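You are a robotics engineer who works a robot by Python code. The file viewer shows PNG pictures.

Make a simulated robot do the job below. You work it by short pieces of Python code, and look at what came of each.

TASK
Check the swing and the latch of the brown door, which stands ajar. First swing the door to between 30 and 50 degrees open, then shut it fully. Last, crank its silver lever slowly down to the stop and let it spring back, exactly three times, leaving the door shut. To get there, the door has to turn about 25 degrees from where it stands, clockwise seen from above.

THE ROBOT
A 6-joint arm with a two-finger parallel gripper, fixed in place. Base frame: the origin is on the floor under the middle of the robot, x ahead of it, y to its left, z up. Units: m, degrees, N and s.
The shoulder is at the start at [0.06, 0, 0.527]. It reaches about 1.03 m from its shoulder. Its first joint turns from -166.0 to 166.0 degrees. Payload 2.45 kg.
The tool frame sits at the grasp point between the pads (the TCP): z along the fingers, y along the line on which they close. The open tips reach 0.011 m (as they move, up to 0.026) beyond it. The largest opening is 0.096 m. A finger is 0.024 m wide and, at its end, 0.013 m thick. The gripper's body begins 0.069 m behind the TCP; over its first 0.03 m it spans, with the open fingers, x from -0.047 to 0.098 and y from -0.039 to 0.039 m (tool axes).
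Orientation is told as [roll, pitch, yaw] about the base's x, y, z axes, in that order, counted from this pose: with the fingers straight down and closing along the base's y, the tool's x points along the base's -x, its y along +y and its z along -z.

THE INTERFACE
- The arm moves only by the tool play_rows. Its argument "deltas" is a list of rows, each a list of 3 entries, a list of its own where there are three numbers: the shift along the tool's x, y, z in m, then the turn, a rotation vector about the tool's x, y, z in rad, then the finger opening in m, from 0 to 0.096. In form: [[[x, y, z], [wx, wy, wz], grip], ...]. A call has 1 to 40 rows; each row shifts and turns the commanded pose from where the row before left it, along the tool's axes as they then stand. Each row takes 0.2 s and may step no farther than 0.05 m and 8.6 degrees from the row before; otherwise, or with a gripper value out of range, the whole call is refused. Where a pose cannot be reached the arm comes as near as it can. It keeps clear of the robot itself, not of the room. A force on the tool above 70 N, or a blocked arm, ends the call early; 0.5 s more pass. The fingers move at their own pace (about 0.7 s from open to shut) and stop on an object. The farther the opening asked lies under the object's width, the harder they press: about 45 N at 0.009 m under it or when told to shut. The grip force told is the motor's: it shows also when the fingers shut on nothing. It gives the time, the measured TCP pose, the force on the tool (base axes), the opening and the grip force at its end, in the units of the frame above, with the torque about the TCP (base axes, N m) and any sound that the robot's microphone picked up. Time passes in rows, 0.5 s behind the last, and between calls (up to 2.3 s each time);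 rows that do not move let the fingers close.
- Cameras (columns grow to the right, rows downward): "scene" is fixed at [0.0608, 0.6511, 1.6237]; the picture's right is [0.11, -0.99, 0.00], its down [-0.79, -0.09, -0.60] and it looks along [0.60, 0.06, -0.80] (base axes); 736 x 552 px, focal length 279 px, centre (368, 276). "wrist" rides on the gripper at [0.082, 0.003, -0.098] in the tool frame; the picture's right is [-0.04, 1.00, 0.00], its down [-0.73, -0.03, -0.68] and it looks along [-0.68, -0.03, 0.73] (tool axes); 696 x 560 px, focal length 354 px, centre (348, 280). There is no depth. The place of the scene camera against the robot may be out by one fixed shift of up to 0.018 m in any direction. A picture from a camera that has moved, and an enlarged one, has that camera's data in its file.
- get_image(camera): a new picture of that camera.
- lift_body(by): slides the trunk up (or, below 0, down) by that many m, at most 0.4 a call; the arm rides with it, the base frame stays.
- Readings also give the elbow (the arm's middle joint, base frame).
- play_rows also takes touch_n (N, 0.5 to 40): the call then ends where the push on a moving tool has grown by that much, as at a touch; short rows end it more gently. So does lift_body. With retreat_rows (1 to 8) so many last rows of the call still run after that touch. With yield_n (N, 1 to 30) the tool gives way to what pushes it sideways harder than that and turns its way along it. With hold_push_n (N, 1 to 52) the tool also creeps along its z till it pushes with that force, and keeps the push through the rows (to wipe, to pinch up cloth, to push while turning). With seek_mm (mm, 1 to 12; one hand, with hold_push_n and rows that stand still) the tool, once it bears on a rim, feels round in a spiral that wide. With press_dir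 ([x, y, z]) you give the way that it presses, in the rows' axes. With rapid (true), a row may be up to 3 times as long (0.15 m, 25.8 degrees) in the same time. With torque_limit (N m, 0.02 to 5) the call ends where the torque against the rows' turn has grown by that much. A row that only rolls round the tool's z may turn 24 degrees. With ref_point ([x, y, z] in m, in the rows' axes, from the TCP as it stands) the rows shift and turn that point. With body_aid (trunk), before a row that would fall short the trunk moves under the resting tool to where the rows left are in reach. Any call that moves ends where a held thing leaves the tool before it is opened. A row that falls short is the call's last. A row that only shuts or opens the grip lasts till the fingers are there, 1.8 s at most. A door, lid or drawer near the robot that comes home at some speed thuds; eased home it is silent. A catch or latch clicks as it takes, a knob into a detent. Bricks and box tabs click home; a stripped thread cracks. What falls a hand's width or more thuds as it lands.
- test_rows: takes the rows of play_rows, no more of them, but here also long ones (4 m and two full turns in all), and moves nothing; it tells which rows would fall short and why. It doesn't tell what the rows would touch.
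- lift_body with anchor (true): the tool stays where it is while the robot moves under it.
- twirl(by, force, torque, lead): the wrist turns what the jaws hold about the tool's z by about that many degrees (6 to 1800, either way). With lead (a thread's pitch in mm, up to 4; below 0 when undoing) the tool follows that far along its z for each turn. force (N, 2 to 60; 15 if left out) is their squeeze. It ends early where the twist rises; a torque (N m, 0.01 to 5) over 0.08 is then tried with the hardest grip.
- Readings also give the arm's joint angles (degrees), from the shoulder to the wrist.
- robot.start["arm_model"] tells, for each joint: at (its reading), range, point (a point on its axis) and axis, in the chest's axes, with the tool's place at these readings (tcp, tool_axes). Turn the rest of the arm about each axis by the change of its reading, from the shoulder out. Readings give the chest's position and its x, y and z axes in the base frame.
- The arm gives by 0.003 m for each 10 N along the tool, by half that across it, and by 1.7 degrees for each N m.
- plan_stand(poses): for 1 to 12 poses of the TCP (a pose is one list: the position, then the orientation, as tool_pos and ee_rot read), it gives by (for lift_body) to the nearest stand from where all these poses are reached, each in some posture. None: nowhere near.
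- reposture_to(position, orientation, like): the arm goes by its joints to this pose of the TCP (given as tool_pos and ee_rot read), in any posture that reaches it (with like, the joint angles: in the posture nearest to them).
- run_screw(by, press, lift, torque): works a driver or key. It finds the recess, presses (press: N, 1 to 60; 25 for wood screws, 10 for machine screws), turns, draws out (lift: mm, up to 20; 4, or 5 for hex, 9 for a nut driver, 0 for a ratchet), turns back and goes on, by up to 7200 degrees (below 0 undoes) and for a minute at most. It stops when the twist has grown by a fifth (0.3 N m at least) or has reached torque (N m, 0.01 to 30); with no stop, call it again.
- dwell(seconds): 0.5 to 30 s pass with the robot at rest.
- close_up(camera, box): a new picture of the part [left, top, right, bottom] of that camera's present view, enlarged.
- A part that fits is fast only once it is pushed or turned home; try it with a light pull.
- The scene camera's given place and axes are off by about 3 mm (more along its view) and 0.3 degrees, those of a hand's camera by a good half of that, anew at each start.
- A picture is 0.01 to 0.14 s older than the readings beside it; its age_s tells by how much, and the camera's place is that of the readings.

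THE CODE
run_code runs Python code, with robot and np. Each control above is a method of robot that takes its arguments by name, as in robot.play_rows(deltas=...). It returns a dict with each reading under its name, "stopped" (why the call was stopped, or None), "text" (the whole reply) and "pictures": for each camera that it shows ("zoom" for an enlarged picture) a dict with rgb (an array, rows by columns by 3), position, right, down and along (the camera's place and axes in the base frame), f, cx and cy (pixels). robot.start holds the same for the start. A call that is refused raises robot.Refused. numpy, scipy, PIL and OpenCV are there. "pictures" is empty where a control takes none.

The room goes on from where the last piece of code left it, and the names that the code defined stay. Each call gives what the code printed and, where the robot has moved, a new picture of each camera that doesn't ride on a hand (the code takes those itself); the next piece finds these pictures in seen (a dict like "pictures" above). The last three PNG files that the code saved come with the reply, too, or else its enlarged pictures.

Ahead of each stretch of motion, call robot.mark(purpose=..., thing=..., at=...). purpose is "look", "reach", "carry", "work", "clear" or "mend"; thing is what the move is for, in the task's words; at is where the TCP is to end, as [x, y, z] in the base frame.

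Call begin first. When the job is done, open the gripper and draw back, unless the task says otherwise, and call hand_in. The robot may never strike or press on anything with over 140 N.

Request:
begin()

```text
The code runs in /workdir/runs/start0.
clock: 0.0
tool_pos: [0.4461, 0.1911, 0.8478]
ee_rot: [0.0, 0.0, 0.0]
wrist_force: [0.6, 0.0, 0.2]
moment: [-0.01, -0.01, 0.0]
finger_gap: 0.0959
grasp_force: 0.0
joint angles: [-26.3, 3.5, 0.0, 72.7, 0.0, 103.7, 26.3]
elbow: [0.1182, 0.0291, 0.9383]
trunk travel left (down, up): [-0.062, 0.088]
chest position: [0.0002, 0.0002, 0.5269]
chest axes: [[1.0, 0.0, 0.0], [0.0, 1.0, -0.0002], [0.0, 0.0002, 1.0]]
at 0 s; pictures: scene
```

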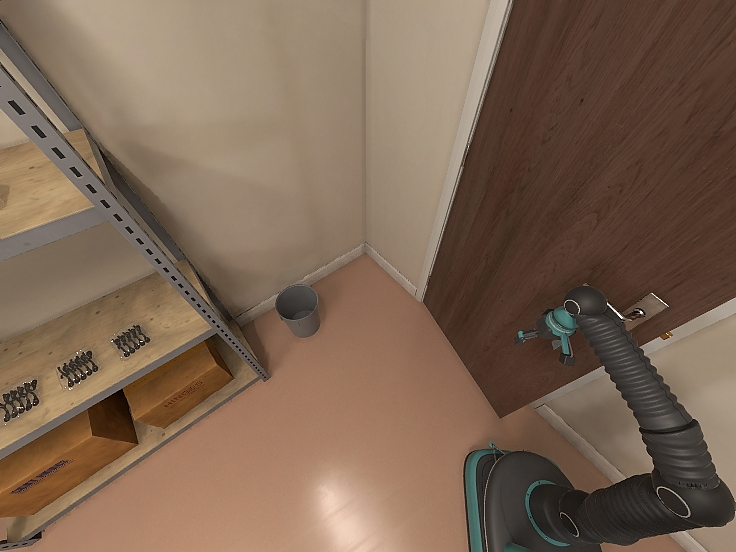

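```python
from PIL import Image
import json
print(robot.start.keys())
print(robot.start['arm_model'])
s=robot.get_image(camera='scene')['pictures']['scene']
print({k:v for k,v in s.items() if k!='rgb'})
w=robot.get_image(camera='wrist')['pictures']['wrist']
print({k:v for k,v in w.items() if k!='rgb'})
Image.fromarray(w['rgb']).save('w0.png')
z=robot.close_up(camera='scene',box=[560,250,720,370])['pictures']['zoom']
print({k:v for k,v in z.items() if k!='rgb'})
Image.fromarray(z['rgb']).save('z0.png')
z1=robot.close_up(camera='scene',box=[380,230,736,497])['pictures']['zoom']
Image.fromarray(z1['rgb']).save('z1.png')
print({k:v for k,v in z1.items() if k!='rgb'}, z1['rgb'].shape)
```

```text
dict_keys(['stopped', 'text', 'clock', 'tool_pos', 'ee_rot', 'wrist_force', 'moment', 'finger_gap', 'grasp_force', 'joint angles', 'elbow', 'trunk travel left (down, up)', 'chest position', 'chest axes', 'pictures', 'arm_model'])
{'at': [-26.26, 3.55, 0.0, 72.74, 0.0, 103.72, 26.28], 'range': [[-164.0, 164.0], [-84.0, 118.0], [0.0, 0.0], [2.0, 147.0], [-164.0, 164.0], [-115.0, 115.0], [-172.0, 172.0]], 'point': [[0.06, -0.0001, -0.1749], [0.06, -0.0001, 0.0001], [0.0669, 0.0033, 0.1246], [0.1189, 0.0289, 0.4128], [0.2174, 0.0775, 0.4809], [0.4449, 0.1898, 0.5428], [0.4449, 0.1898, 0.4728]], 'axis': [[0.0, 0.0002, -1.0], [-0.4424, 0.8968, 0.0001], [0.0, 0.0, 0.0], [-0.4424, 0.8968, 0.0001], [0.8712, 0.4298, 0.2372], [-0.4424, 0.8968, 0.0001], [0.0, 0.0001, -1.0]], 'slides': [False, False, False, False, False, False, False], 'tcp': [0.4449, 0.1898, 0.3212], 'tool_axes': [[-1.0, 0.0004, 0.0], [0.0004, 1.0, 0.0001], [0.0, 0.0001, -1.0]]}
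{'position': array([0.0608, 0.6511, 1.6237]), 'right': array([ 0.1069, -0.9943,  0.    ]), 'down': array([-0.7926, -0.0852, -0.6037]), 'along': array([ 0.6002,  0.0645, -0.7972]), 'f': 279.3, 'cx': 368.0, 'cy': 276.0, 'age_s': 0.075}
{'position': array([0.3631, 0.1921, 0.9469]), 'right': array([3.960e-02, 9.992e-01, 2.000e-04]), 'down': array([ 0.7342, -0.0293,  0.6783]), 'along': array([ 0.6778, -0.0268, -0.7348]), 'f': 354.3, 'cx': 348.0, 'cy': 280.0, 'age_s': 0.036}
{'position': array([0.0608, 0.6511, 1.6237]), 'right': array([ 0.1069, -0.9943,  0.    ]), 'down': array([-0.7926, -0.0852, -0.6037]), 'along': array([ 0.6002,  0.0645, -0.7972]), 'f': 1284.9, 'cx': -883.2, 'cy': 119.6, 'age_s': 0.075}
{'position': array([0.0608, 0.6511, 1.6237]), 'right': array([ 0.1069, -0.9943,  0.    ]), 'down': array([-0.7926, -0.0852, -0.6037]), 'along': array([ 0.6002,  0.0645, -0.7972]), 'f': 577.5, 'cx': -24.8, 'cy': 95.1, 'age_s': 0.075} (552, 736, 3)
at 0 s; pictures: w0.png, z0.png, z1.png
```

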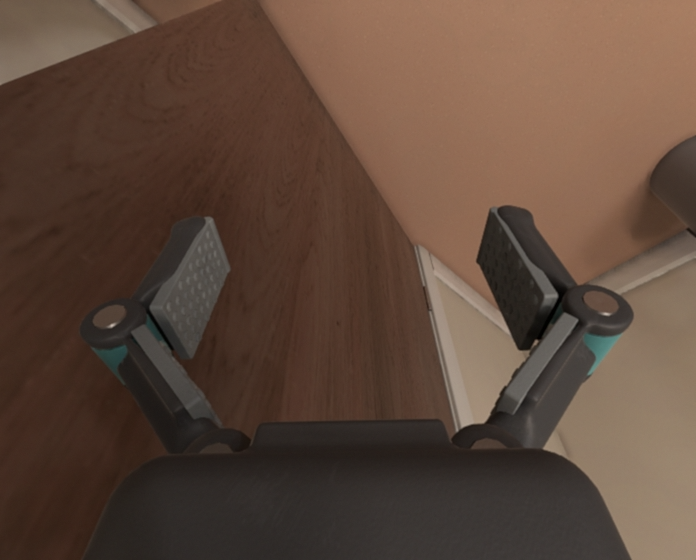

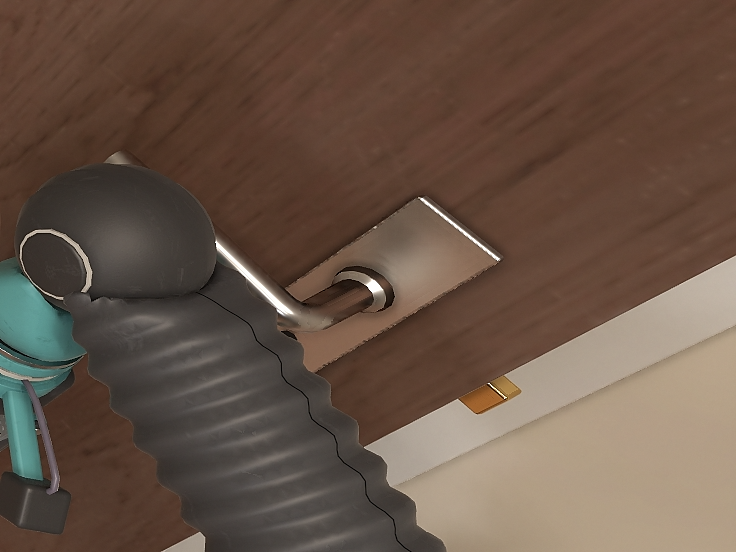

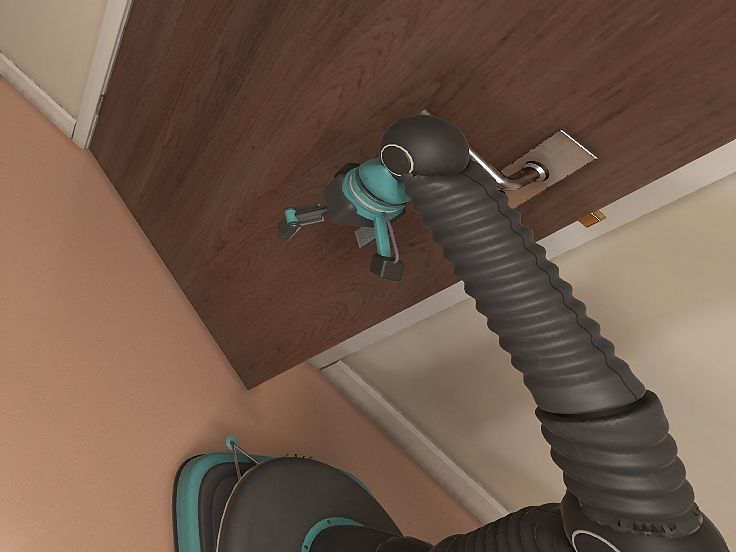

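```python
def ray(c,u,v):
    d=np.array(c['along'])+np.array(c['right'])*(u-c['cx'])/c['f']+np.array(c['down'])*(v-c['cy'])/c['f']
    return np.array(c['position']),d/np.linalg.norm(d)
def onz(c,u,v,z=0):
    p,d=ray(c,u,v); return p+d*(z-p[2])/d[2]
def proj(c,P):
    d=np.array(P)-c['position']; a=d@c['along']
    return np.array([c['cx']+c['f']*(d@c['right'])/a,c['cy']+c['f']*(d@c['down'])/a])
for n,uv in dict(h=(88,150),e=(248,390),j=(310,361),j2=(322,369),wall=(490,533),wall2=(0,78),hj=(75,140)).items():
    print(n,onz(z1,*uv),onz(z1,*uv,0.01))
for n,uv in dict(h=(413,243),e=(257,0)).items():
    print(n,onz(w,*uv),onz(w,*uv,0.01))
za=robot.close_up(camera='scene',box=[380,255,472,324])['pictures']['zoom']
zb=robot.close_up(camera='scene',box=[480,370,600,460])['pictures']['zoom']
zc=robot.close_up(camera='wrist',box=[370,200,510,340])['pictures']['zoom']
for n,p in zip('abc',(za,zb,zc)): Image.fromarray(p['rgb']).save(f'z{n}.png')
```

```text
h [1.09767605 0.38926297 0.        ] [1.09129016 0.39087557 0.01      ]
e [ 0.42205528 -0.00793306  0.        ] [ 0.41983039 -0.00387423  0.01      ]
j [ 0.50968124 -0.18126283  0.        ] [ 0.50691669 -0.17613649  0.01      ]
j2 [ 0.49309185 -0.20756795  0.        ] [ 0.49042946 -0.20227961  0.01      ]
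wall [ 0.18305322 -0.49580854  0.        ] [ 0.18230029 -0.48874499  0.01      ]
wall2 [1.36976173 0.70177808 0.        ] [1.36170013 0.70146596 0.01      ]
hj [ 1.13228730e+00  4.31911034e-01 -2.22044605e-16] [1.12568825 0.43326097 0.01      ]
h [1.07820263 0.37966237 0.        ] [1.07065059 0.37768156 0.01      ]
e [ 0.42821633 -0.00182663  0.        ] [4.27528653e-01 2.21383629e-04 1.00000000e-02]
at 0 s; pictures: za.png, zb.png, zc.png
```

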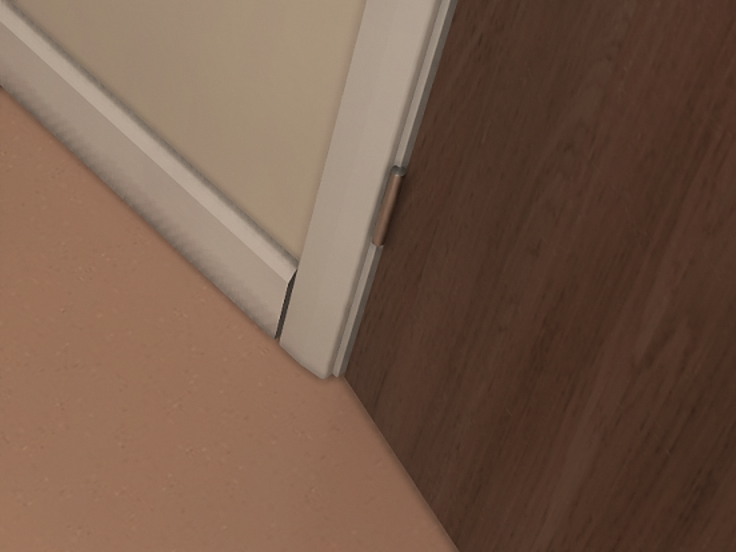

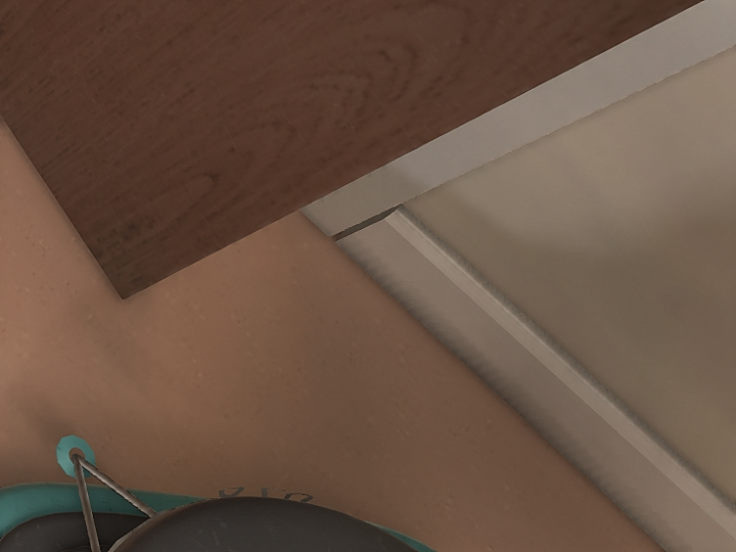

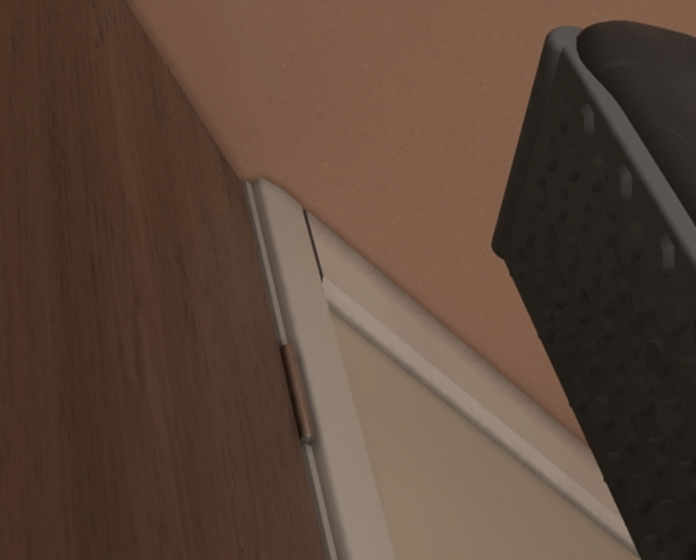

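```python
def tri(obs):
    A=np.zeros((3,3));b=np.zeros(3)
    for c,u,v in obs:
        p,d=ray(c,u,v);M=np.eye(3)-np.outer(d,d);A+=M;b+=M@p
    X=np.linalg.solve(A,b)
    return X,[np.round(proj(c,X)-(u,v),1) for c,u,v in obs]
print('hinge top',tri([(za,398,171),(zc,289,440-0)]),tri([(za,398,171),(zc,306,440)]))
print('hinge bot',tri([(za,378,244),(zc,287,346)]))
print('corner',tri([(za,344,376),(zc,245,182)]), onz(za,344,376,.008),onz(zc,245,182,.008))
print('casing',onz(za,328,378),onz(zc,262,178),onz(za,279,342),onz(zc,303,208))
print('edge',onz(zb,124,299,.008),onz(w,257,-3,0.008))
print('casing2',onz(zb,300,211),onz(zb,334,238), 'skirt',onz(zb,338,243),onz(zb,660,550), onz(za,275,338),onz(za,0,86))
print('brush',onz(zb,75,455,0.0),onz(zb,75,455,0.05),onz(zb,75,455,0.2))
H=np.array([1.085,0.386,0]); E=np.array([0.423,-0.003,0])
dd=(E-H)/np.linalg.norm(E-H); nn=np.array([dd[1],-dd[0],0]); print(dd,nn,np.degrees(np.arctan2(dd[1],dd[0])))
def onplane(c,u,v,off):
    p,d=ray(c,u,v); t=(off-(p-H)@nn)/(d@nn); X=p+d*t
    return np.round(X,4),round((X-H)@dd,4)
print('plate TL',onplane(z0,419,197,0.003),'TR',onplane(z0,502,261,0.003))
print('rose',onplane(z0,364,290,0.01))
print('edge',onplane(z0,736,256,0),onplane(z0,365,446,0))
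print('bolt',onplane(z0,480,388,-0.012))
for off in (0.04,0.05,0.055,0.06,0.07):
    print(off,'bend',onplane(z0,303,322,off),'tip',onplane(z0,116,158,off))
zd=robot.close_up(camera='scene',box=[600,280,692,349])['pictures']['zoom']
Image.fromarray(zd['rgb']).save('zd.png')
ze=robot.close_up(camera='scene',box=[440,380,670,552])['pictures']['zoom']
Image.fromarray(ze['rgb']).save('ze.png')
zf=robot.close_up(camera='scene',box=[500,270,640,375])['pictures']['zoom']
Image.fromarray(zf['rgb']).save('zf.png')
```

```text
hinge top (array([1.1287007 , 0.3847215 , 0.25470097]), [array([-0.2,  0.6]), array([-0.4,  0.5])]) (array([1.10962444, 0.39017356, 0.27545001]), [array([-2. ,  3.5]), array([-1.9,  3.8])])
hinge bot (array([1.10420757, 0.39039927, 0.18654596]), [array([-1.9,  4. ]), array([-1.8,  4.3])])
corner (array([ 1.10386875,  0.38624149, -0.01148583]), [array([-2. ,  5.8]), array([-1.7,  6. ])]) [1.09731829 0.38755227 0.008     ] [1.08262773 0.38309474 0.008     ]
casing [1.09898732 0.39980627 0.        ] [1.08514569 0.3985004  0.        ] [1.13099715e+00 4.41483791e-01 2.22044605e-16] [ 1.11834742e+00  4.36239059e-01 -1.11022302e-16]
edge [ 0.41990454 -0.00596791  0.008     ] [0.42280365 0.00085931 0.008     ]
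casing2 [ 0.51019784 -0.1759888   0.        ] [ 0.49072457 -0.20029319  0.        ] skirt [ 0.48694162 -0.20275465  0.        ] [ 0.28253537 -0.40026435  0.        ] [1.13473245 0.44493629 0.        ] [1.38874942 0.70329068 0.        ]
brush [0.29935027 0.05098251 0.        ] [0.29200439 0.06946245 0.05      ] [0.26996673 0.12490226 0.2       ]
[-0.86216848 -0.50662166  0.        ] [-0.50662166  0.86216848  0.        ] -149.56093886474693
Traceback (most recent call last):
  File "code3", line 20, in <module>
    print('plate TL',onplane(z0,419,197,0.003),'TR',onplane(z0,502,261,0.003))
                             ^^
NameError: name 'z0' is not defined
at 0 s; pictures: none, as the robot has not moved
```

```python
z0=z
print('plate TL',onplane(z0,419,197,0.003),'TR',onplane(z0,502,261,0.003))
print('rose',onplane(z0,364,290,0.01))
print('edge',onplane(z0,736,256,0),onplane(z0,365,446,0))
print('bolt',onplane(z0,480,388,-0.012))
for off in (0.04,0.05,0.055,0.06,0.07):
    print(off,'bend',onplane(z0,303,322,off),'tip',onplane(z0,116,158,off))
zd=robot.close_up(camera='scene',box=[600,280,692,349])['pictures']['zoom']
Image.fromarray(zd['rgb']).save('zd.png')
ze=robot.close_up(camera='scene',box=[440,380,670,552])['pictures']['zoom']
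Image.fromarray(ze['rgb']).save('ze.png')
zf=robot.close_up(camera='scene',box=[500,270,640,375])['pictures']['zoom']
Image.fromarray(zf['rgb']).save('zf.png')
```

```text
plate TL (array([0.4877, 0.0385, 1.0852]), np.float64(0.6911)) TR (array([0.4522, 0.0176, 1.0856]), np.float64(0.7322))
rose (array([0.4661, 0.0339, 1.03  ]), np.float64(0.712))
edge (array([ 0.4179, -0.006 ,  1.1511]), np.float64(0.7738)) (array([ 0.4185, -0.0057,  0.9474]), np.float64(0.7731))
bolt (array([ 0.4237, -0.0165,  1.0123]), np.float64(0.7741))
0.04 bend (array([0.452 , 0.0604, 1.0157]), np.float64(0.7107)) tip (array([0.5534, 0.12  , 1.015 ]), np.float64(0.5931))
0.05 bend (array([0.4464, 0.0688, 1.0243]), np.float64(0.7113)) tip (array([0.5464, 0.1275, 1.0236]), np.float64(0.5953))
0.055 bend (array([0.4437, 0.0729, 1.0286]), np.float64(0.7115)) tip (array([0.5429, 0.1313, 1.0279]), np.float64(0.5964))
0.06 bend (array([0.4409, 0.0771, 1.0329]), np.float64(0.7118)) tip (array([0.5394, 0.135 , 1.0322]), np.float64(0.5975))
0.07 bend (array([0.4354, 0.0855, 1.0415]), np.float64(0.7123)) tip (array([0.5325, 0.1425, 1.0408]), np.float64(0.5997))
at 0 s; pictures: zd.png, ze.png, zf.png
```

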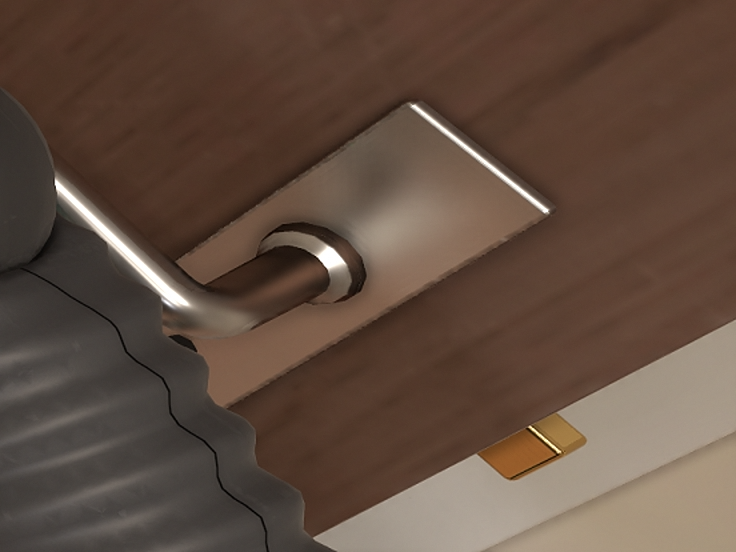

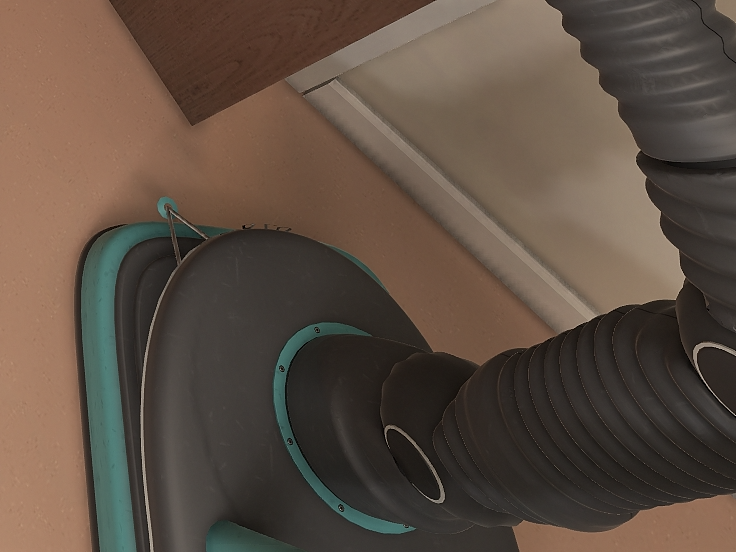

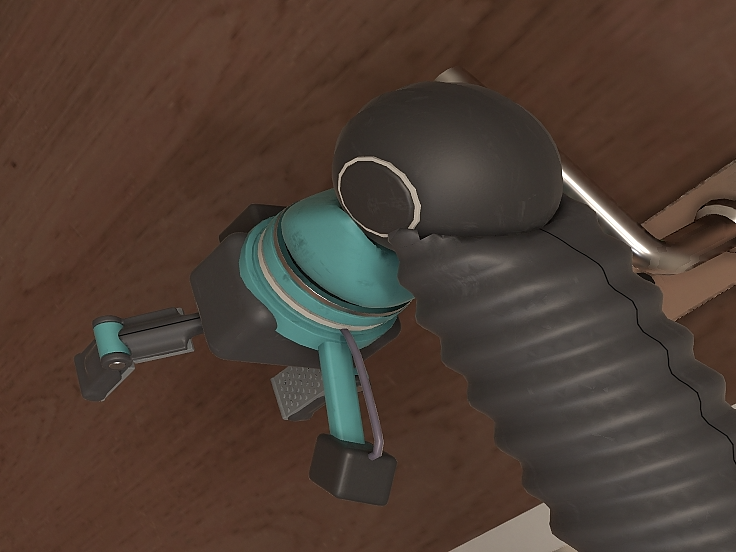

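```python
from scipy.spatial.transform import Rotation as Rot, Slerp
from scipy.optimize import least_squares
am=robot.start['arm_model']; Q0=np.array(am['at']); PT=np.array(am['point']); AX=np.array(am['axis']); RG=np.array(am['range'])
CH=np.array(robot.start['chest position']); R0=np.diag([-1.,1,-1])
def fk(q,ch=None):
    ch=CH if ch is None else ch
    R=np.eye(3);t=np.zeros(3);pts=[]
    for i in range(7):
        pts.append(R@PT[i]+t+ch)
        if i==2: continue
        Ri=Rot.from_rotvec(AX[i]/np.linalg.norm(AX[i])*np.radians(q[i]-Q0[i])).as_matrix()
        t=t+R@(PT[i]-Ri@PT[i]);R=R@Ri
    return R@np.array(am['tcp'])+t+ch,R@np.array(am['tool_axes']).T,np.array(pts)
IDX=[0,1,3,4,5,6]
def ik(p,R,q):
    def f(x):
        qq=np.zeros(7);qq[IDX]=x;a,b,_=fk(qq)
        return np.r_[a-p,0.3*Rot.from_matrix(b@R.T).as_rotvec()]
    r=least_squares(f,np.array(q)[IDX]);qq=np.zeros(7);qq[IDX]=r.x
    return qq,np.linalg.norm(r.fun)
PHI0=224.8; Z=np.array([0,0,1.])
def dframe(th):
    a=np.radians(PHI0-th);d=np.array([np.cos(a),np.sin(a),0]);return d,np.array([d[1],-d[0],0])
SP,ZL,OFF=0.712,1.03,0.056
def grasp(th,yaw=45,tilt=0,r=0.07,cr=0,back=0):
    d,n=dframe(th);y=np.radians(yaw)
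    z=-(n*np.cos(y)+d*np.sin(y));R=np.c_[np.cross(Z,z),Z,z]
    R=Rot.from_rotvec(-d*np.radians(tilt)).as_matrix()@R
    piv=H+d*SP+n*OFF+Z*ZL
    C=Rot.from_rotvec(n*np.radians(cr)).as_matrix()
    R=C@R
    return piv+C@(-d*r)-R[:,2]*back,R
def doordist(P,th):
    d,n=dframe(th);s=(P-H)@d;o=(P-H)@n
    return np.hypot(max(s-0.775,0),max(o,-0.04-o,0))
def clear(q,th):
    _,_,pts=fk(q);out=[]
    for a,b in((1,3),(3,4),(4,5)):
        out.append(min(doordist(pts[a]+(pts[b]-pts[a])*t,th) for t in np.linspace(0,1,20)))
    return np.round(out,3)
np.set_printoptions(suppress=True,precision=4,linewidth=160)
print(grasp(0,45,15,cr=30))
for yaw,tilt in((35,0),(45,0),(45,15),(50,15),(50,25)):
    print(yaw,tilt);q=np.array([-36,-15,0,70,70,50,0.])
    for th in(14.4,25,35,40,25,14.4,8,4,2,0):
        q,e=ik(*grasp(th,yaw,tilt),q);print(' ',th,np.round(q),round(e,4),clear(q,th))
    for cr in(20,45):
        q,e=ik(*grasp(0,yaw,tilt,cr=cr),q);print('  cr',cr,np.round(q),round(e,4))
```

```text
(array([ 0.5833, -0.0332,  0.995 ]), array([[ 0.0182,  0.5251,  0.8509],
       [ 0.9806,  0.1567, -0.1176],
       [-0.1951,  0.8365, -0.512 ]]))
35 0
  14.4 [-40. -14.   0.  96.  94. -65.  -8.] 0.0 [0.356 0.317 0.233]
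  25 [-58.  -0.   0.  83.  90. -93.  -7.] 0.0 [0.291 0.214 0.184]
  35 [ -65.   19.    0.   59.   85. -110.  -13.] 0.0 [0.204 0.142 0.13 ]
  40 [ -67.   34.    0.   34.   79. -115.  -24.] 0.0 [0.156 0.11  0.106]
  25 [-58.  -0.   0.  83.  90. -93.  -7.] 0.0 [0.291 0.214 0.184]
  14.4 [-40. -14.   0.  96.  94. -65.  -8.] 0.0 [0.356 0.317 0.233]
  8 [-23. -17.   0.  99.  99. -42. -12.] 0.0 [0.412 0.386 0.238]
  4 [-12. -17.   0.  99. 105. -28. -17.] 0.0 [0.454 0.423 0.238]
  2 [ -7. -16.   0.  98. 111. -21. -22.] 0.0 [0.477 0.439 0.238]
  0 [ -2. -14.   0.  97. 120. -15. -31.] 0.0 [0.501 0.452 0.238]
  cr 20 [ -3. -13.   0.  93. 146. -26. -72.] 0.0
  cr 45 [ -4. -11.   0.  88. 149. -44. -96.] 0.0
45 0
  14.4 [-36. -18.   0. 100.  97. -51. -11.] 0.0 [0.356 0.338 0.214]
  25 [-57.  -6.   0.  89.  91. -83.  -7.] 0.0 [0.32  0.235 0.183]
  35 [ -66.   13.    0.   67.   88. -101.  -10.] 0.0 [0.235 0.166 0.137]
  40 [ -68.   25.    0.   49.   85. -108.  -17.] 0.0 [0.196 0.136 0.116]
  25 [-57.  -6.   0.  89.  91. -83.  -7.] 0.0 [0.32  0.235 0.183]
  14.4 [-36. -18.   0. 100.  97. -51. -11.] 0.0 [0.356 0.338 0.214]
  8 [-17. -20.   0. 101. 108. -26. -20.] 0.0 [0.412 0.402 0.214]
  4 [ -5. -18.   0. 100. 131. -12. -42.] 0.0 [0.454 0.432 0.214]
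  2 [  0. -17.   0.  99. 165.  -8. -75.] 0.0 [0.477 0.443 0.214]
  0 [   5.  -15.    0.   97.  211.   -9. -121.] 0.0 [0.501 0.452 0.214]
  cr 20 [   4.  -13.    0.   91.  185.  -26. -109.] 0.0
  cr 45 [   1.  -10.    0.   83.  170.  -47. -114.] 0.0
45 15
  14.4 [-35. -17.   0.  92. 115. -54. -16.] 0.0 [0.356 0.334 0.209]
  25 [-57.  -5.   0.  82. 102. -84.  -4.] 0.0 [0.315 0.233 0.18 ]
  35 [ -66.   14.    0.   59.   97. -103.   -4.] 0.0 [0.227 0.163 0.135]
  40 [ -68.   29.    0.   36.   93. -110.  -12.] 0.0 [0.179 0.13  0.114]
  25 [-57.  -5.   0.  82. 102. -84.  -4.] 0.0 [0.315 0.233 0.18 ]
  14.4 [-35. -17.   0.  92. 115. -54. -16.] 0.0 [0.356 0.334 0.209]
  8 [-16. -18.   0.  93. 137. -34. -37.] 0.0 [0.412 0.395 0.209]
  4 [ -4. -16.   0.  92. 163. -26. -62.] 0.0 [0.454 0.424 0.209]
  2 [  1. -14.   0.  91. 179. -24. -78.] 0.0 [0.477 0.435 0.209]
  0 [  5. -12.   0.  89. 195. -25. -94.] 0.0 [0.501 0.443 0.209]
  cr 20 [  3.  -9.   0.  82. 179. -42. -93.] 0.0
  cr 45 [ -1.  -5.   0.  74. 164. -62. -99.] 0.0
50 15
  14.4 [-32. -19.   0.  94. 118. -47. -18.] 0.0 [0.356 0.344 0.197]
  25 [-56.  -7.   0.  85. 103. -78.  -3.] 0.0 [0.32  0.245 0.178]
  35 [-66.  11.   0.  64.  98. -98.  -3.] 0.0 [0.245 0.176 0.137]
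  40 [ -69.   24.    0.   45.   95. -105.   -8.] 0.0 [0.203 0.144 0.118]
  25 [-56.  -7.   0.  85. 103. -78.  -3.] 0.0 [0.32  0.245 0.178]
  14.4 [-32. -19.   0.  94. 118. -47. -18.] 0.0 [0.356 0.344 0.197]
  8 [-12. -19.   0.  95. 149. -28. -48.] 0.0 [0.412 0.401 0.197]
  4 [ -0. -17.   0.  93. 183. -23. -82.] 0.0 [0.454 0.426 0.197]
  2 [  5. -15.   0.  91. 200. -24. -98.] 0.0 [0.477 0.434 0.197]
  0 [   9.  -12.    0.   89.  214.  -27. -112.] 0.0 [0.501 0.441 0.197]
  cr 20 [   6.   -9.    0.   81.  191.  -43. -103.] 0.0
  cr 45 [   2.   -4.    0.   72.  172.  -64. -105.] 0.0
50 25
  14.4 [-30. -17.   0.  90. 130. -50. -21.] 0.0 [0.356 0.341 0.189]
  25 [-55.  -7.   0.  81. 110. -78.  -1.] 0.0 [0.32  0.245 0.172]
  35 [-66.  11.   0.  59. 104. -98.   2.] 0.0 [0.241 0.175 0.134]
  40 [ -68.   25.    0.   39.  100. -106.   -3.] 0.0 [0.196 0.142 0.116]
  25 [-55.  -7.   0.  81. 110. -78.  -1.] 0.0 [0.32  0.245 0.172]
  14.4 [-30. -17.   0.  90. 130. -50. -21.] 0.0 [0.356 0.341 0.189]
  8 [-10. -17.   0.  90. 162. -35. -52.] 0.0 [0.412 0.394 0.189]
  4 [  1. -15.   0.  88. 188. -33. -78.] 0.0 [0.454 0.416 0.189]
  2 [  6. -13.   0.  86. 199. -34. -90.] 0.0 [0.477 0.424 0.189]
  0 [ 10. -10.   0.  84. 209. -36. -99.] 0.0 [0.501 0.43  0.189]
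  cr 20 [  6.  -6.   0.  75. 189. -53. -94.] 0.0
  cr 45 [  1.  -0.   0.  65. 170. -73. -97.] 0.0
at 0 s; pictures: none, as the robot has not moved
```

```python
YAW=36
def rpy(R): return Rot.from_matrix(R@R0.T).as_euler('xyz',degrees=True)
def Rof(e): return Rot.from_euler('xyz',e,degrees=True).as_matrix()@R0
pp,Rp=grasp(14.4,YAW,0,back=0.09)
qp,e=ik(pp,Rp,[-40,-14,0,96,94,-65,-8]);print(pp,rpy(Rp),qp,e)
tp=np.array([[x,y,0.015] for x in(-.012,.012) for y in(-.065,.065)]+[[x,y,-0.069] for x in(-.047,.1) for y in(-.04,.04)]+[[0,y,-0.03] for y in(-.08,.08)])
d,n=dframe(14.4)
for t in np.linspace(0,1,11):
    q=Q0+(qp-Q0)*t;p,R,pts=fk(q);P=p+tp@R.T
    u=(pp-fk(Q0)[0]);u/=np.linalg.norm(u);dv=p-pp
    print(round(t,1),p,'min off',round(((P-H)@n).min(),3),'arm',clear(q,14.4),'dev',round(np.linalg.norm(dv-u*(dv@u)),3))
q=qp
for th in(14.4,25,33,36,37,38,25,10,4,0,-1):
    q,e=ik(*grasp(th,YAW,0),q);print(' ',th,np.round(q),round(e,4),clear(q,th))
for cr in(10,20,30,45,55):
    q,e=ik(*grasp(0,YAW,0,cr=cr),q);print('  cr',cr,np.round(q),round(e,4))
print(robot.plan_stand(poses=[list(grasp(th,YAW,0,cr=cr)[0])+list(rpy(grasp(th,YAW,0,cr=cr)[1])) for th,cr in((14.4,0),(37,0),(0,0),(0,45))]))
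```

```text
[0.4205 0.1455 1.03  ] [  90.     0.  -113.6] [-56.1075 -18.2245   0.      99.9029  91.5058 -79.8165  -8.4694] 2.8762073847517607e-07
0.0 [0.4451 0.19   0.8481] min off 0.086 arm [0.3   0.216 0.155] dev 0.0
0.1 [0.4634 0.2661 0.8602] min off 0.135 arm [0.314 0.232 0.177] dev 0.079
0.2 [0.4717 0.3353 0.8966] min off 0.188 arm [0.328 0.248 0.195] dev 0.155
0.3 [0.473  0.3853 0.9506] min off 0.227 arm [0.342 0.263 0.211] dev 0.217
0.4 [0.4716 0.4087 1.0116] min off 0.245 arm [0.355 0.277 0.225] dev 0.254
0.5 [0.471  0.4033 1.0675] min off 0.245 arm [0.356 0.291 0.239] dev 0.264
0.6 [0.4723 0.3722 1.1073] min off 0.229 arm [0.356 0.303 0.253] dev 0.245
0.7 [0.4731 0.3226 1.1231] min off 0.205 arm [0.356 0.315 0.266] dev 0.203
0.8 [0.4687 0.2632 1.1124] min off 0.174 arm [0.356 0.325 0.278] dev 0.145
0.9 [0.4529 0.2021 1.0786] min off 0.134 arm [0.356 0.335 0.289] dev 0.076
1.0 [0.4205 0.1455 1.03  ] min off 0.11 arm [0.356 0.344 0.299] dev 0.0
  14.4 [-40. -14.   0.  97.  94. -63.  -8.] 0.0 [0.356 0.319 0.232]
  25 [-58.  -1.   0.  84.  90. -92.  -7.] 0.0 [0.294 0.216 0.184]
  33 [ -64.   14.    0.   66.   87. -106.  -11.] 0.0 [0.224 0.157 0.141]
  36 [ -66.   21.    0.   56.   85. -110.  -14.] 0.0 [0.198 0.138 0.126]
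  37 [ -66.   23.    0.   52.   84. -112.  -16.] 0.0 [0.19  0.131 0.121]
  38 [ -66.   26.    0.   47.   83. -113.  -18.] 0.0 [0.181 0.125 0.117]
  25 [-58.  -1.   0.  84.  90. -92.  -7.] 0.0 [0.294 0.216 0.184]
  10 [-28. -17.   0.  99.  97. -48. -11.] 0.0 [0.392 0.367 0.235]
  4 [-12. -17.   0.  99. 107. -26. -18.] 0.0 [0.454 0.424 0.235]
  0 [ -2. -14.   0.  97. 124. -13. -35.] 0.0 [0.501 0.452 0.235]
  -1 [  1. -13.   0.  96. 134. -11. -45.] 0.0 [0.513 0.458 0.235]
  cr 10 [ -2. -14.   0.  95. 142. -19. -61.] 0.0
  cr 20 [ -2. -13.   0.  93. 149. -26. -76.] 0.0
  cr 30 [ -3. -12.   0.  91. 152. -33. -86.] 0.0
  cr 45 [ -4. -11.   0.  87. 151. -44. -98.] 0.0
  cr 55 [  -5.  -10.    0.   85.  149.  -51. -104.] 0.0
{'stopped': None, 'text': 'by: 0.0', 'by': 0.0, 'pictures': {}}
at 0 s; pictures: scene
```

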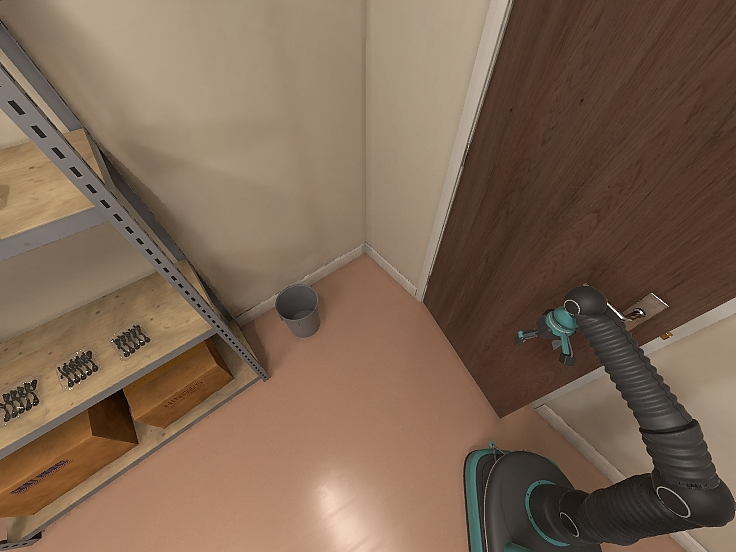

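```python
FL=np.diag([-1.,-1,1]); YAW,TILT=40,8
def G(th,cr=0,back=0,r=0.07):
    p,R=grasp(th,YAW,TILT,r=r,cr=cr,back=back);return p,R@FL
pp,Rp=G(14.4,back=0.10)
qp,e=ik(pp,Rp,[-50,-14,0,96,-80,75,-8]);print(pp,rpy(Rp),qp,e)
q=qp
for th in(14.4,25,33,36,38,40,25,10,4,2,0,-1):
    q,e=ik(*G(th),q);print(' ',th,np.round(q),round(e,4),clear(q,th))
for cr in(10,20,30,45,55):
    q,e=ik(*G(0,cr=cr),q);print('  cr',cr,np.round(q),round(e,4))
def rows_from(p,R,poses,grips):
    out=[]
    if np.isscalar(grips): grips=[grips]*len(poses)
    for (p2,R2),g in zip(poses,grips):
        out.append([list(map(float,R.T@(p2-p))),list(map(float,Rot.from_matrix(R.T@R2).as_rotvec())),float(g)]);p,R=p2,R2
    return out
def ease(N,a=0.3):
    t=(np.arange(N)+.5)/N;v=np.minimum(1,np.minimum(t,1-t)/a);return np.cumsum(v)/v.sum()
ps,Rs=np.array(robot.start['tool_pos']),Rof(robot.start['ee_rot'])
sl=Slerp([0,1],Rot.from_matrix([Rs,Rp]));L=0.12
path=[]
for t in ease(20):
    R=sl(t).as_matrix();c=(ps-Rs[:,2]*L)*(1-t)+(pp-Rp[:,2]*L)*t+n*0.02*np.sin(np.pi*t)
    path.append((c+R[:,2]*L,R))
lev=np.array([H+d*s_+n*OFF+Z*ZL for s_ in np.linspace(.59,.712,14)])
tp2=np.vstack([tp,[[0.1,0,-0.12]]])
q=Q0
for p,R in path:
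    q,e=ik(p,R,q);P=p+tp2@R.T
    print(p,np.round(q),'door',round(((P-H)@n).min(),3),'lever',round(np.linalg.norm(P[:,None]-lev[None],axis=2).min(),3),clear(q,14.4))
rows=rows_from(ps,Rs,path,0.07)
print(robot.test_rows(deltas=rows)['text'])
print(robot.test_rows(deltas=rows_from(ps,Rs,path+[G(t) for t in(14.4,20,25,30,35,38,30,22,14,8,4,2,0)]+[G(0,cr=c) for c in(15,30,45)],0.07))['text'])
```

```text
[0.4091 0.1423 1.0407] [-83.8552  -5.1325  70.1243] [-56.7722 -20.0755   0.      95.9167 -80.479   78.1398 -10.7546] 1.7163225498875395e-08
  14.4 [-38. -15.   0.  94. -76.  59. -12.] 0.0 [0.356 0.325 0.224]
  25 [-58.  -2.   0.  82. -84.  89.  -6.] 0.0 [0.302 0.223 0.183]
  33 [-65.  12.   0.  64. -87. 104.  -7.] 0.0 [0.231 0.164 0.143]
  36 [-66.  19.   0.  54. -89. 108. -10.] 0.0 [0.205 0.145 0.129]
  38 [-67.  25.   0.  45. -91. 111. -13.] 0.0 [0.187 0.132 0.12 ]
  40 [-68.  32.   0.  33. -94. 113. -19.] 0.0 [0.165 0.119 0.111]
  25 [-58.  -2.   0.  82. -84.  89.  -6.] 0.0 [0.302 0.223 0.183]
  10 [-26. -17.   0.  96. -68.  44. -19.] 0.0 [0.392 0.372 0.224]
  4 [ -9. -17.   0.  95. -45.  25. -40.] 0.0 [0.454 0.425 0.224]
  2 [ -3. -15.   0.  94. -31.  20. -54.] 0.0 [0.477 0.439 0.224]
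  0 [  1. -14.   0.  93. -12.  18. -73.] 0.0 [0.501 0.45  0.224]
  -1 [  4. -13.   0.  92.  -1.  17. -84.] 0.0 [0.513 0.454 0.224]
  cr 10 [  1. -13.   0.  90. -12.  26. -80.] 0.0
  cr 20 [ -0. -11.   0.  87. -15.  34. -86.] 0.0
  cr 30 [ -1. -10.   0.  84. -18.  42. -91.] 0.0
  cr 45 [ -3.  -8.   0.  80. -23.  54. -98.] 0.0
  cr 55 [  -5.   -6.    0.   78.  -27.   61. -103.] 0.0
[0.4457 0.1905 0.8483] [-27.   4.   0.  73.  -1. 104.  26.] door 0.086 lever 0.12 [0.299 0.216 0.157]
[0.4445 0.1887 0.8499] [-27.   3.   0.  73.  -2. 104.  25.] door 0.085 lever 0.117 [0.302 0.22  0.162]
[0.4426 0.1859 0.8528] [-28.   3.   0.  73.  -5. 103.  24.] door 0.084 lever 0.113 [0.306 0.225 0.17 ]
[0.4402 0.182  0.8572] [-30.   2.   0.  74.  -8. 103.  23.] door 0.083 lever 0.107 [0.313 0.233 0.182]
[0.4374 0.1773 0.8637] [-32.   1.   0.  75. -13. 102.  21.] door 0.081 lever 0.101 [0.32  0.243 0.194]
[0.4344 0.1719 0.8726] [-35.  -1.   0.  76. -19. 101.  19.] door 0.078 lever 0.095 [0.329 0.254 0.207]
[0.4317 0.1664 0.8835] [-37.  -2.   0.  77. -25. 100.  16.] door 0.075 lever 0.09 [0.339 0.266 0.221]
[0.4295 0.1614 0.8958] [-40.  -4.   0.  78. -31.  99.  14.] door 0.073 lever 0.077 [0.348 0.277 0.234]
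[0.4277 0.1568 0.9092] [-43.  -5.   0.  80. -37.  98.  11.] door 0.073 lever 0.062 [0.356 0.288 0.246]
[0.4261 0.1526 0.9236] [-45.  -7.   0.  82. -43.  96.   9.] door 0.072 lever 0.048 [0.356 0.298 0.257]
[0.4247 0.149  0.9389] [-47.  -9.   0.  84. -49.  95.   6.] door 0.072 lever 0.042 [0.356 0.307 0.267]
[0.4233 0.1459 0.955 ] [-50. -10.   0.  86. -55.  93.   3.] door 0.073 lever 0.038 [0.356 0.315 0.275]
[0.4216 0.1435 0.9717] [-51. -12.   0.  88. -61.  91.   1.] door 0.076 lever 0.024 [0.356 0.324 0.282]
[0.4196 0.1418 0.9887] [-53. -14.   0.  90. -66.  88.  -2.] door 0.08 lever 0.026 [0.356 0.331 0.289]
[0.4172 0.141  1.0046] [-54. -16.   0.  92. -71.  85.  -5.] door 0.086 lever 0.041 [0.356 0.338 0.294]
[0.4147 0.141  1.0176] [-55. -17.   0.  93. -74.  83.  -7.] door 0.091 lever 0.057 [0.356 0.344 0.297]
[0.4125 0.1413 1.0278] [-56. -19.   0.  94. -77.  81.  -9.] door 0.096 lever 0.07 [0.356 0.349 0.299]
[0.4107 0.1418 1.0349] [-56. -19.   0.  95. -79.  79. -10.] door 0.1 lever 0.079 [0.356 0.352 0.3  ]
[0.4095 0.1422 1.0392] [-57. -20.   0.  96. -80.  78. -11.] door 0.103 lever 0.085 [0.356 0.354 0.301]
[0.4091 0.1423 1.0407] [-57. -20.   0.  96. -80.  78. -11.] door 0.104 lever 0.087 [0.356 0.354 0.302]
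every row is in reach
every row is in reach
at 0 s; pictures: scene
```

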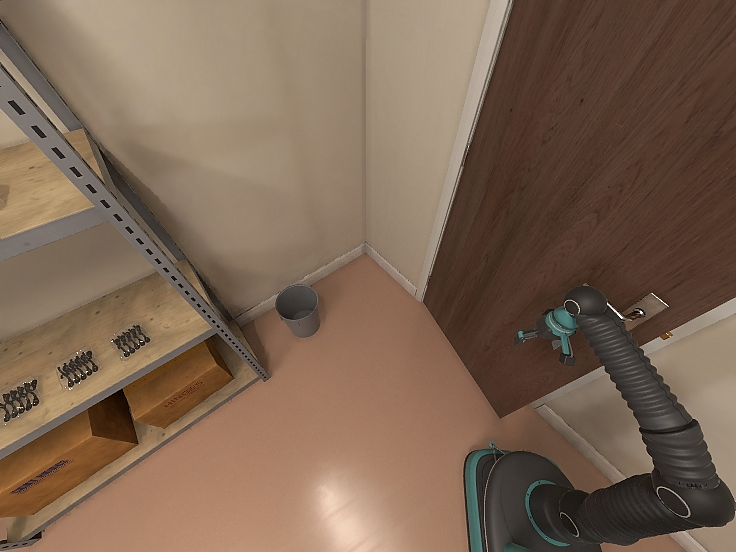

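```python
path=[]
for t in ease(20):
    R=sl(t).as_matrix();c=(ps-Rs[:,2]*L)*(1-t)+(pp-Rp[:,2]*L)*t+n*0.055*np.sin(np.pi*t)
    path.append((c+R[:,2]*L,R))
ml=min(np.linalg.norm((p+tp2@R.T)[:,None]-lev[None],axis=2).min() for p,R in path);print(ml)
rows=rows_from(ps,Rs,path,0.07)
t=robot.test_rows(deltas=rows)['text'];print(t)
if ml>0.045 and 'every row' in t:
    robot.mark(purpose='reach',thing='silver lever',at=list(map(float,G(14.4)[0])))
    r=robot.play_rows(deltas=rows);print(r['text'])
    cmd=path[-1]
    w1=robot.get_image(camera='wrist')['pictures']['wrist'];Image.fromarray(w1['rgb']).save('w1.png')
    s1=robot.close_up(camera='scene',box=[540,265,700,385])['pictures']['zoom'];Image.fromarray(s1['rgb']).save('s1.png')
```

```text
0.04668944739726227
every row is in reach
clock: 4.4
tool_pos: [0.4084, 0.1407, 1.04]
ee_rot: [-83.9, -5.2, 69.8]
wrist_force: [0.2, 0.9, 0.1]
moment: [-0.03, 0.0, 0.0]
finger_gap: 0.0701
grasp_force: 0.0
joint angles: [-57.0, -20.1, 0.0, 95.9, -80.6, 78.6, -10.7]
elbow: [0.0034, -0.0903, 0.9311]
joints allow a turn about the tool's z of: [180.0, -160.0]
trunk travel left (down, up): [-0.062, 0.088]
chest position: [0.0002, 0.0002, 0.5269]
chest axes: [[1.0, 0.0, 0.0], [0.0, 1.0, -0.0001], [0.0, 0.0001, 1.0]]
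at 4 s; pictures: scene, w1.png, s1.png
```

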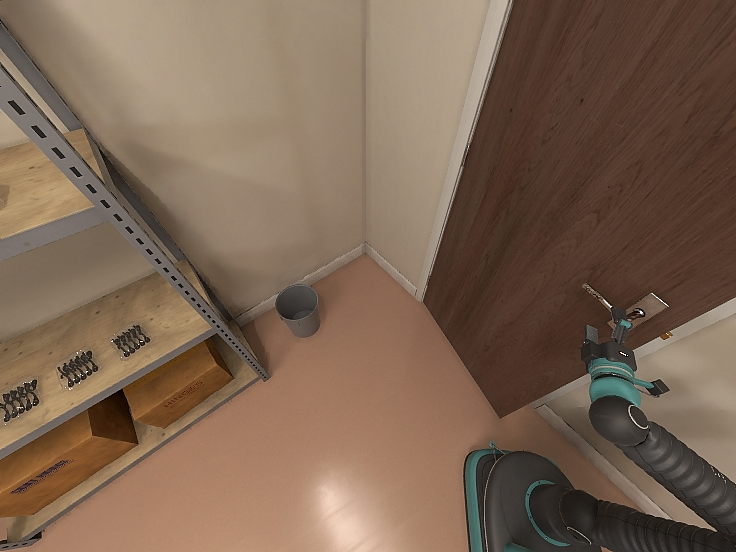

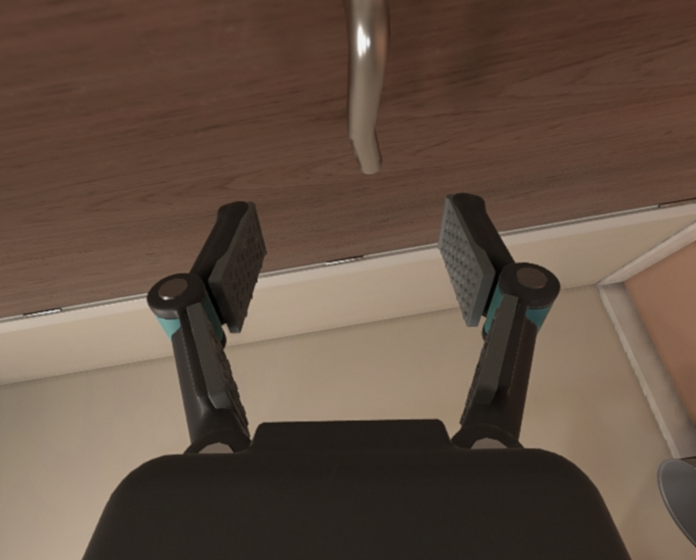

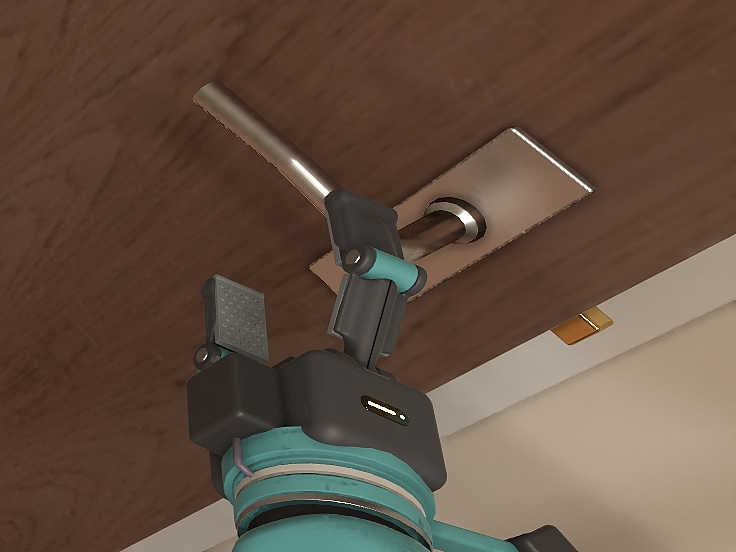

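```python
def dc(X,th=14.4):
    d,n=dframe(th);return np.round([(X-H)@d,(X-H)@n,X[2]],4)
X,e=tri([(w1,371,168),(s1,205,93)]);print('tip',X,e,dc(X))
X,e=tri([(w1,363,125),(z0,300,320)]);print('bend',X,e,dc(X))
print('cam',dc(w1['position']))
for uv in((42,313),(345,261),(677,204)):
    p,dr=ray(w1,*uv);t=-((p-H)@d)/(dr@d);print('hinge',p+dr*t,dc(p+dr*t))
pm,Rm=np.array(r['tool_pos']),Rof(r['ee_rot'])
# gripper features seen by both cameras
for nme,a,b in (('upper pivot',(173,289),None),('lower pivot',(531,278),None)):
    p,dr=ray(w1,*a);pl=Rm.T@(p-pm);dl=Rm.T@dr
    print(nme,[pl+dl*(x-pl[0])/dl[0] for x in(0.012,0.014,0.016)])
wa=robot.close_up(camera='wrist',box=[250,0,490,193])['pictures']['zoom'];Image.fromarray(wa['rgb']).save('wa.png')
s2=robot.close_up(camera='scene',box=[565,275,675,357])['pictures']['zoom'];Image.fromarray(s2['rgb']).save('s2.png')
wb=robot.close_up(camera='wrist',box=[400,180,590,333])['pictures']['zoom'];Image.fromarray(wb['rgb']).save('wb.png')
```

```text
tip [0.5488 0.1252 1.0153] [array([-1.9, -1.4]), array([-3. ,  1.4])] [0.5945 0.0464 1.0153]
bend [0.4368 0.0915 1.0332] [array([-19.9, -15.3]), array([-22.3,   6.2])] [0.7081 0.074  1.0332]
cam [0.8345 0.1562 1.0408]
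hinge [1.086  0.3843 1.7931] [ 0.     -0.002   1.7931]
hinge [1.086  0.3843 1.0498] [ 0.     -0.002   1.0498]
hinge [1.0861 0.3842 0.252 ] [ 0.     -0.0021  0.252 ]
upper pivot [array([ 0.012 , -0.0509, -0.0272]), array([ 0.014 , -0.0494, -0.0293]), array([ 0.016 , -0.0478, -0.0314])]
lower pivot [array([ 0.012 ,  0.0511, -0.0271]), array([ 0.014 ,  0.0497, -0.0292]), array([ 0.016 ,  0.0483, -0.0313])]
at 4 s; pictures: wa.png, s2.png, wb.png
```

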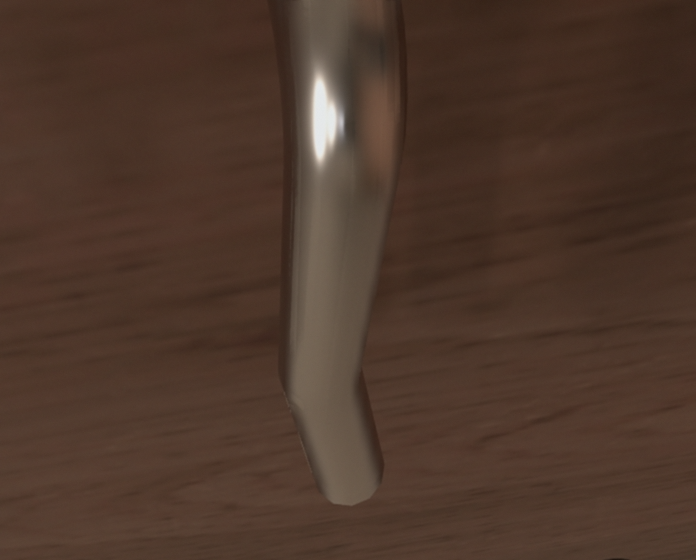

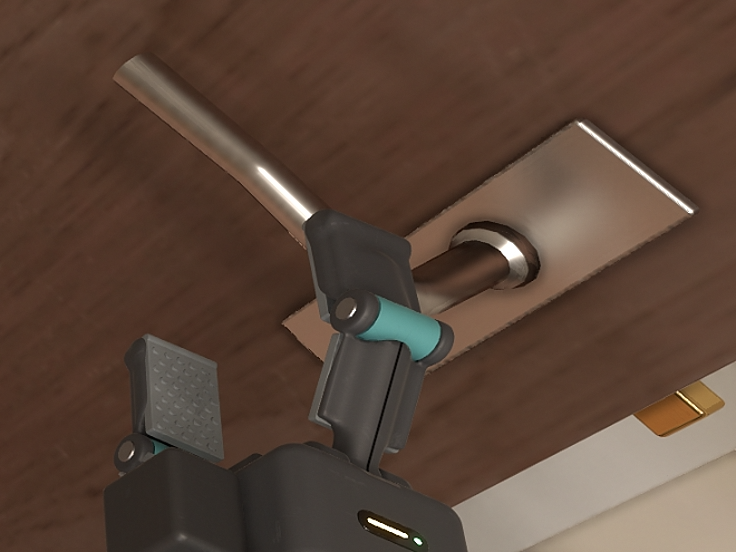

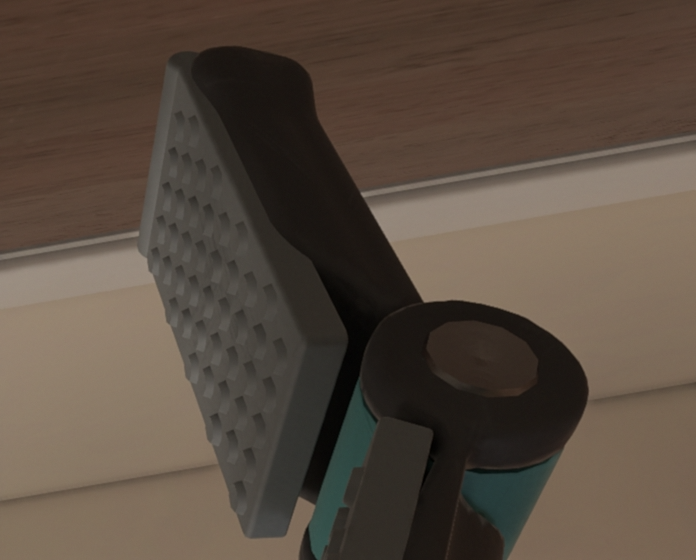

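```python
def shifted(c,dv):
    c=dict(c);c['position']=np.array(c['position'])+dv;return c
# pad corners from wrist cam (lower pad face y=+0.035)
def ontool(c,u,v,ax,val):
    p,dr=ray(c,u,v);pl=Rm.T@(p-pm);dl=Rm.T@dr;return pl+dl*(val-pl[ax])/dl[ax]
for uv in((168,58),(138,245),(305,340),(245,537)): print(ontool(wb,*uv,1,0.035))
for xx in (0.013,0.014,0.015):
    a=ontool(w1,173,289,0,xx);b=ontool(wb,482,359,0,xx);a[0]*=-1;b[0]*=-1
    ob=[(a,(346,308)),(b,(126,453)),(ontool(wb,138,245,1,.035),(149,337)),(ontool(wb,168,58,1,.035),(216,364)),(ontool(wb,305,340,1,.035),(223,460))]
    f=lambda dv:np.r_[np.concatenate([proj(shifted(s2,dv),pm+Rm@P)-uv for P,uv in ob]),dv*100]
    rr=least_squares(f,np.zeros(3));print(xx,rr.x,np.round(rr.fun,1))
    dv=rr.x
    for nme,o in dict(tip=[(wa,352,480),(shifted(s2,dv),130,68)],kink=[(wa,321,372),(shifted(s2,dv),243,162)]).items():
        X,e=tri(o);print('  ',nme,X,e,dc(X))
```

```text
[0.0156 0.035  0.0134]
[-0.0073  0.035   0.0131]
[ 0.0189  0.035  -0.0319]
[-0.0032  0.035  -0.0315]
0.013 [-0.0212  0.0119  0.0164] [-13.5  -8.9 -10.9 -10.8   6.2   5.3   3.2   4.8  16.4  10.6  -2.1   1.2   1.6]
   tip [0.5418 0.1229 1.0154] [array([-5.3, -4. ]), array([-4. ,  1.9])] [0.6017 0.048  1.0154]
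   kink [0.4951 0.0992 1.0223] [array([-0.2, -0.3]), array([0. , 0.1])] [0.654  0.0512 1.0223]
0.014 [-0.0179  0.0073  0.0102] [-15.6  -8.1 -12.  -10.5   6.8   4.4   4.4   4.1  17.9  10.9  -1.8   0.7   1. ]
   tip [0.5404 0.123  1.0153] [array([-4.1, -3.1]), array([-3.1,  1.5])] [0.6028 0.0488 1.0153]
   kink [0.4942 0.0995 1.0221] [array([1.5, 1.1]), array([ 1.2, -0.2])] [0.6546 0.0518 1.0221]
0.015 [-0.0147  0.0028  0.0042] [-17.8  -7.2 -13.  -10.3   7.5   3.5   5.7   3.5  19.5  11.3  -1.5   0.3   0.4]
   tip [0.5392 0.1232 1.0151] [array([-2.8, -2.2]), array([-2.1,  1.1])] [0.6038 0.0495 1.0151]
   kink [0.4933 0.0997 1.0219] [array([3.2, 2.5]), array([ 2.5, -0.6])] [0.6552 0.0525 1.0219]
at 4 s; pictures: none, as the robot has not moved
```

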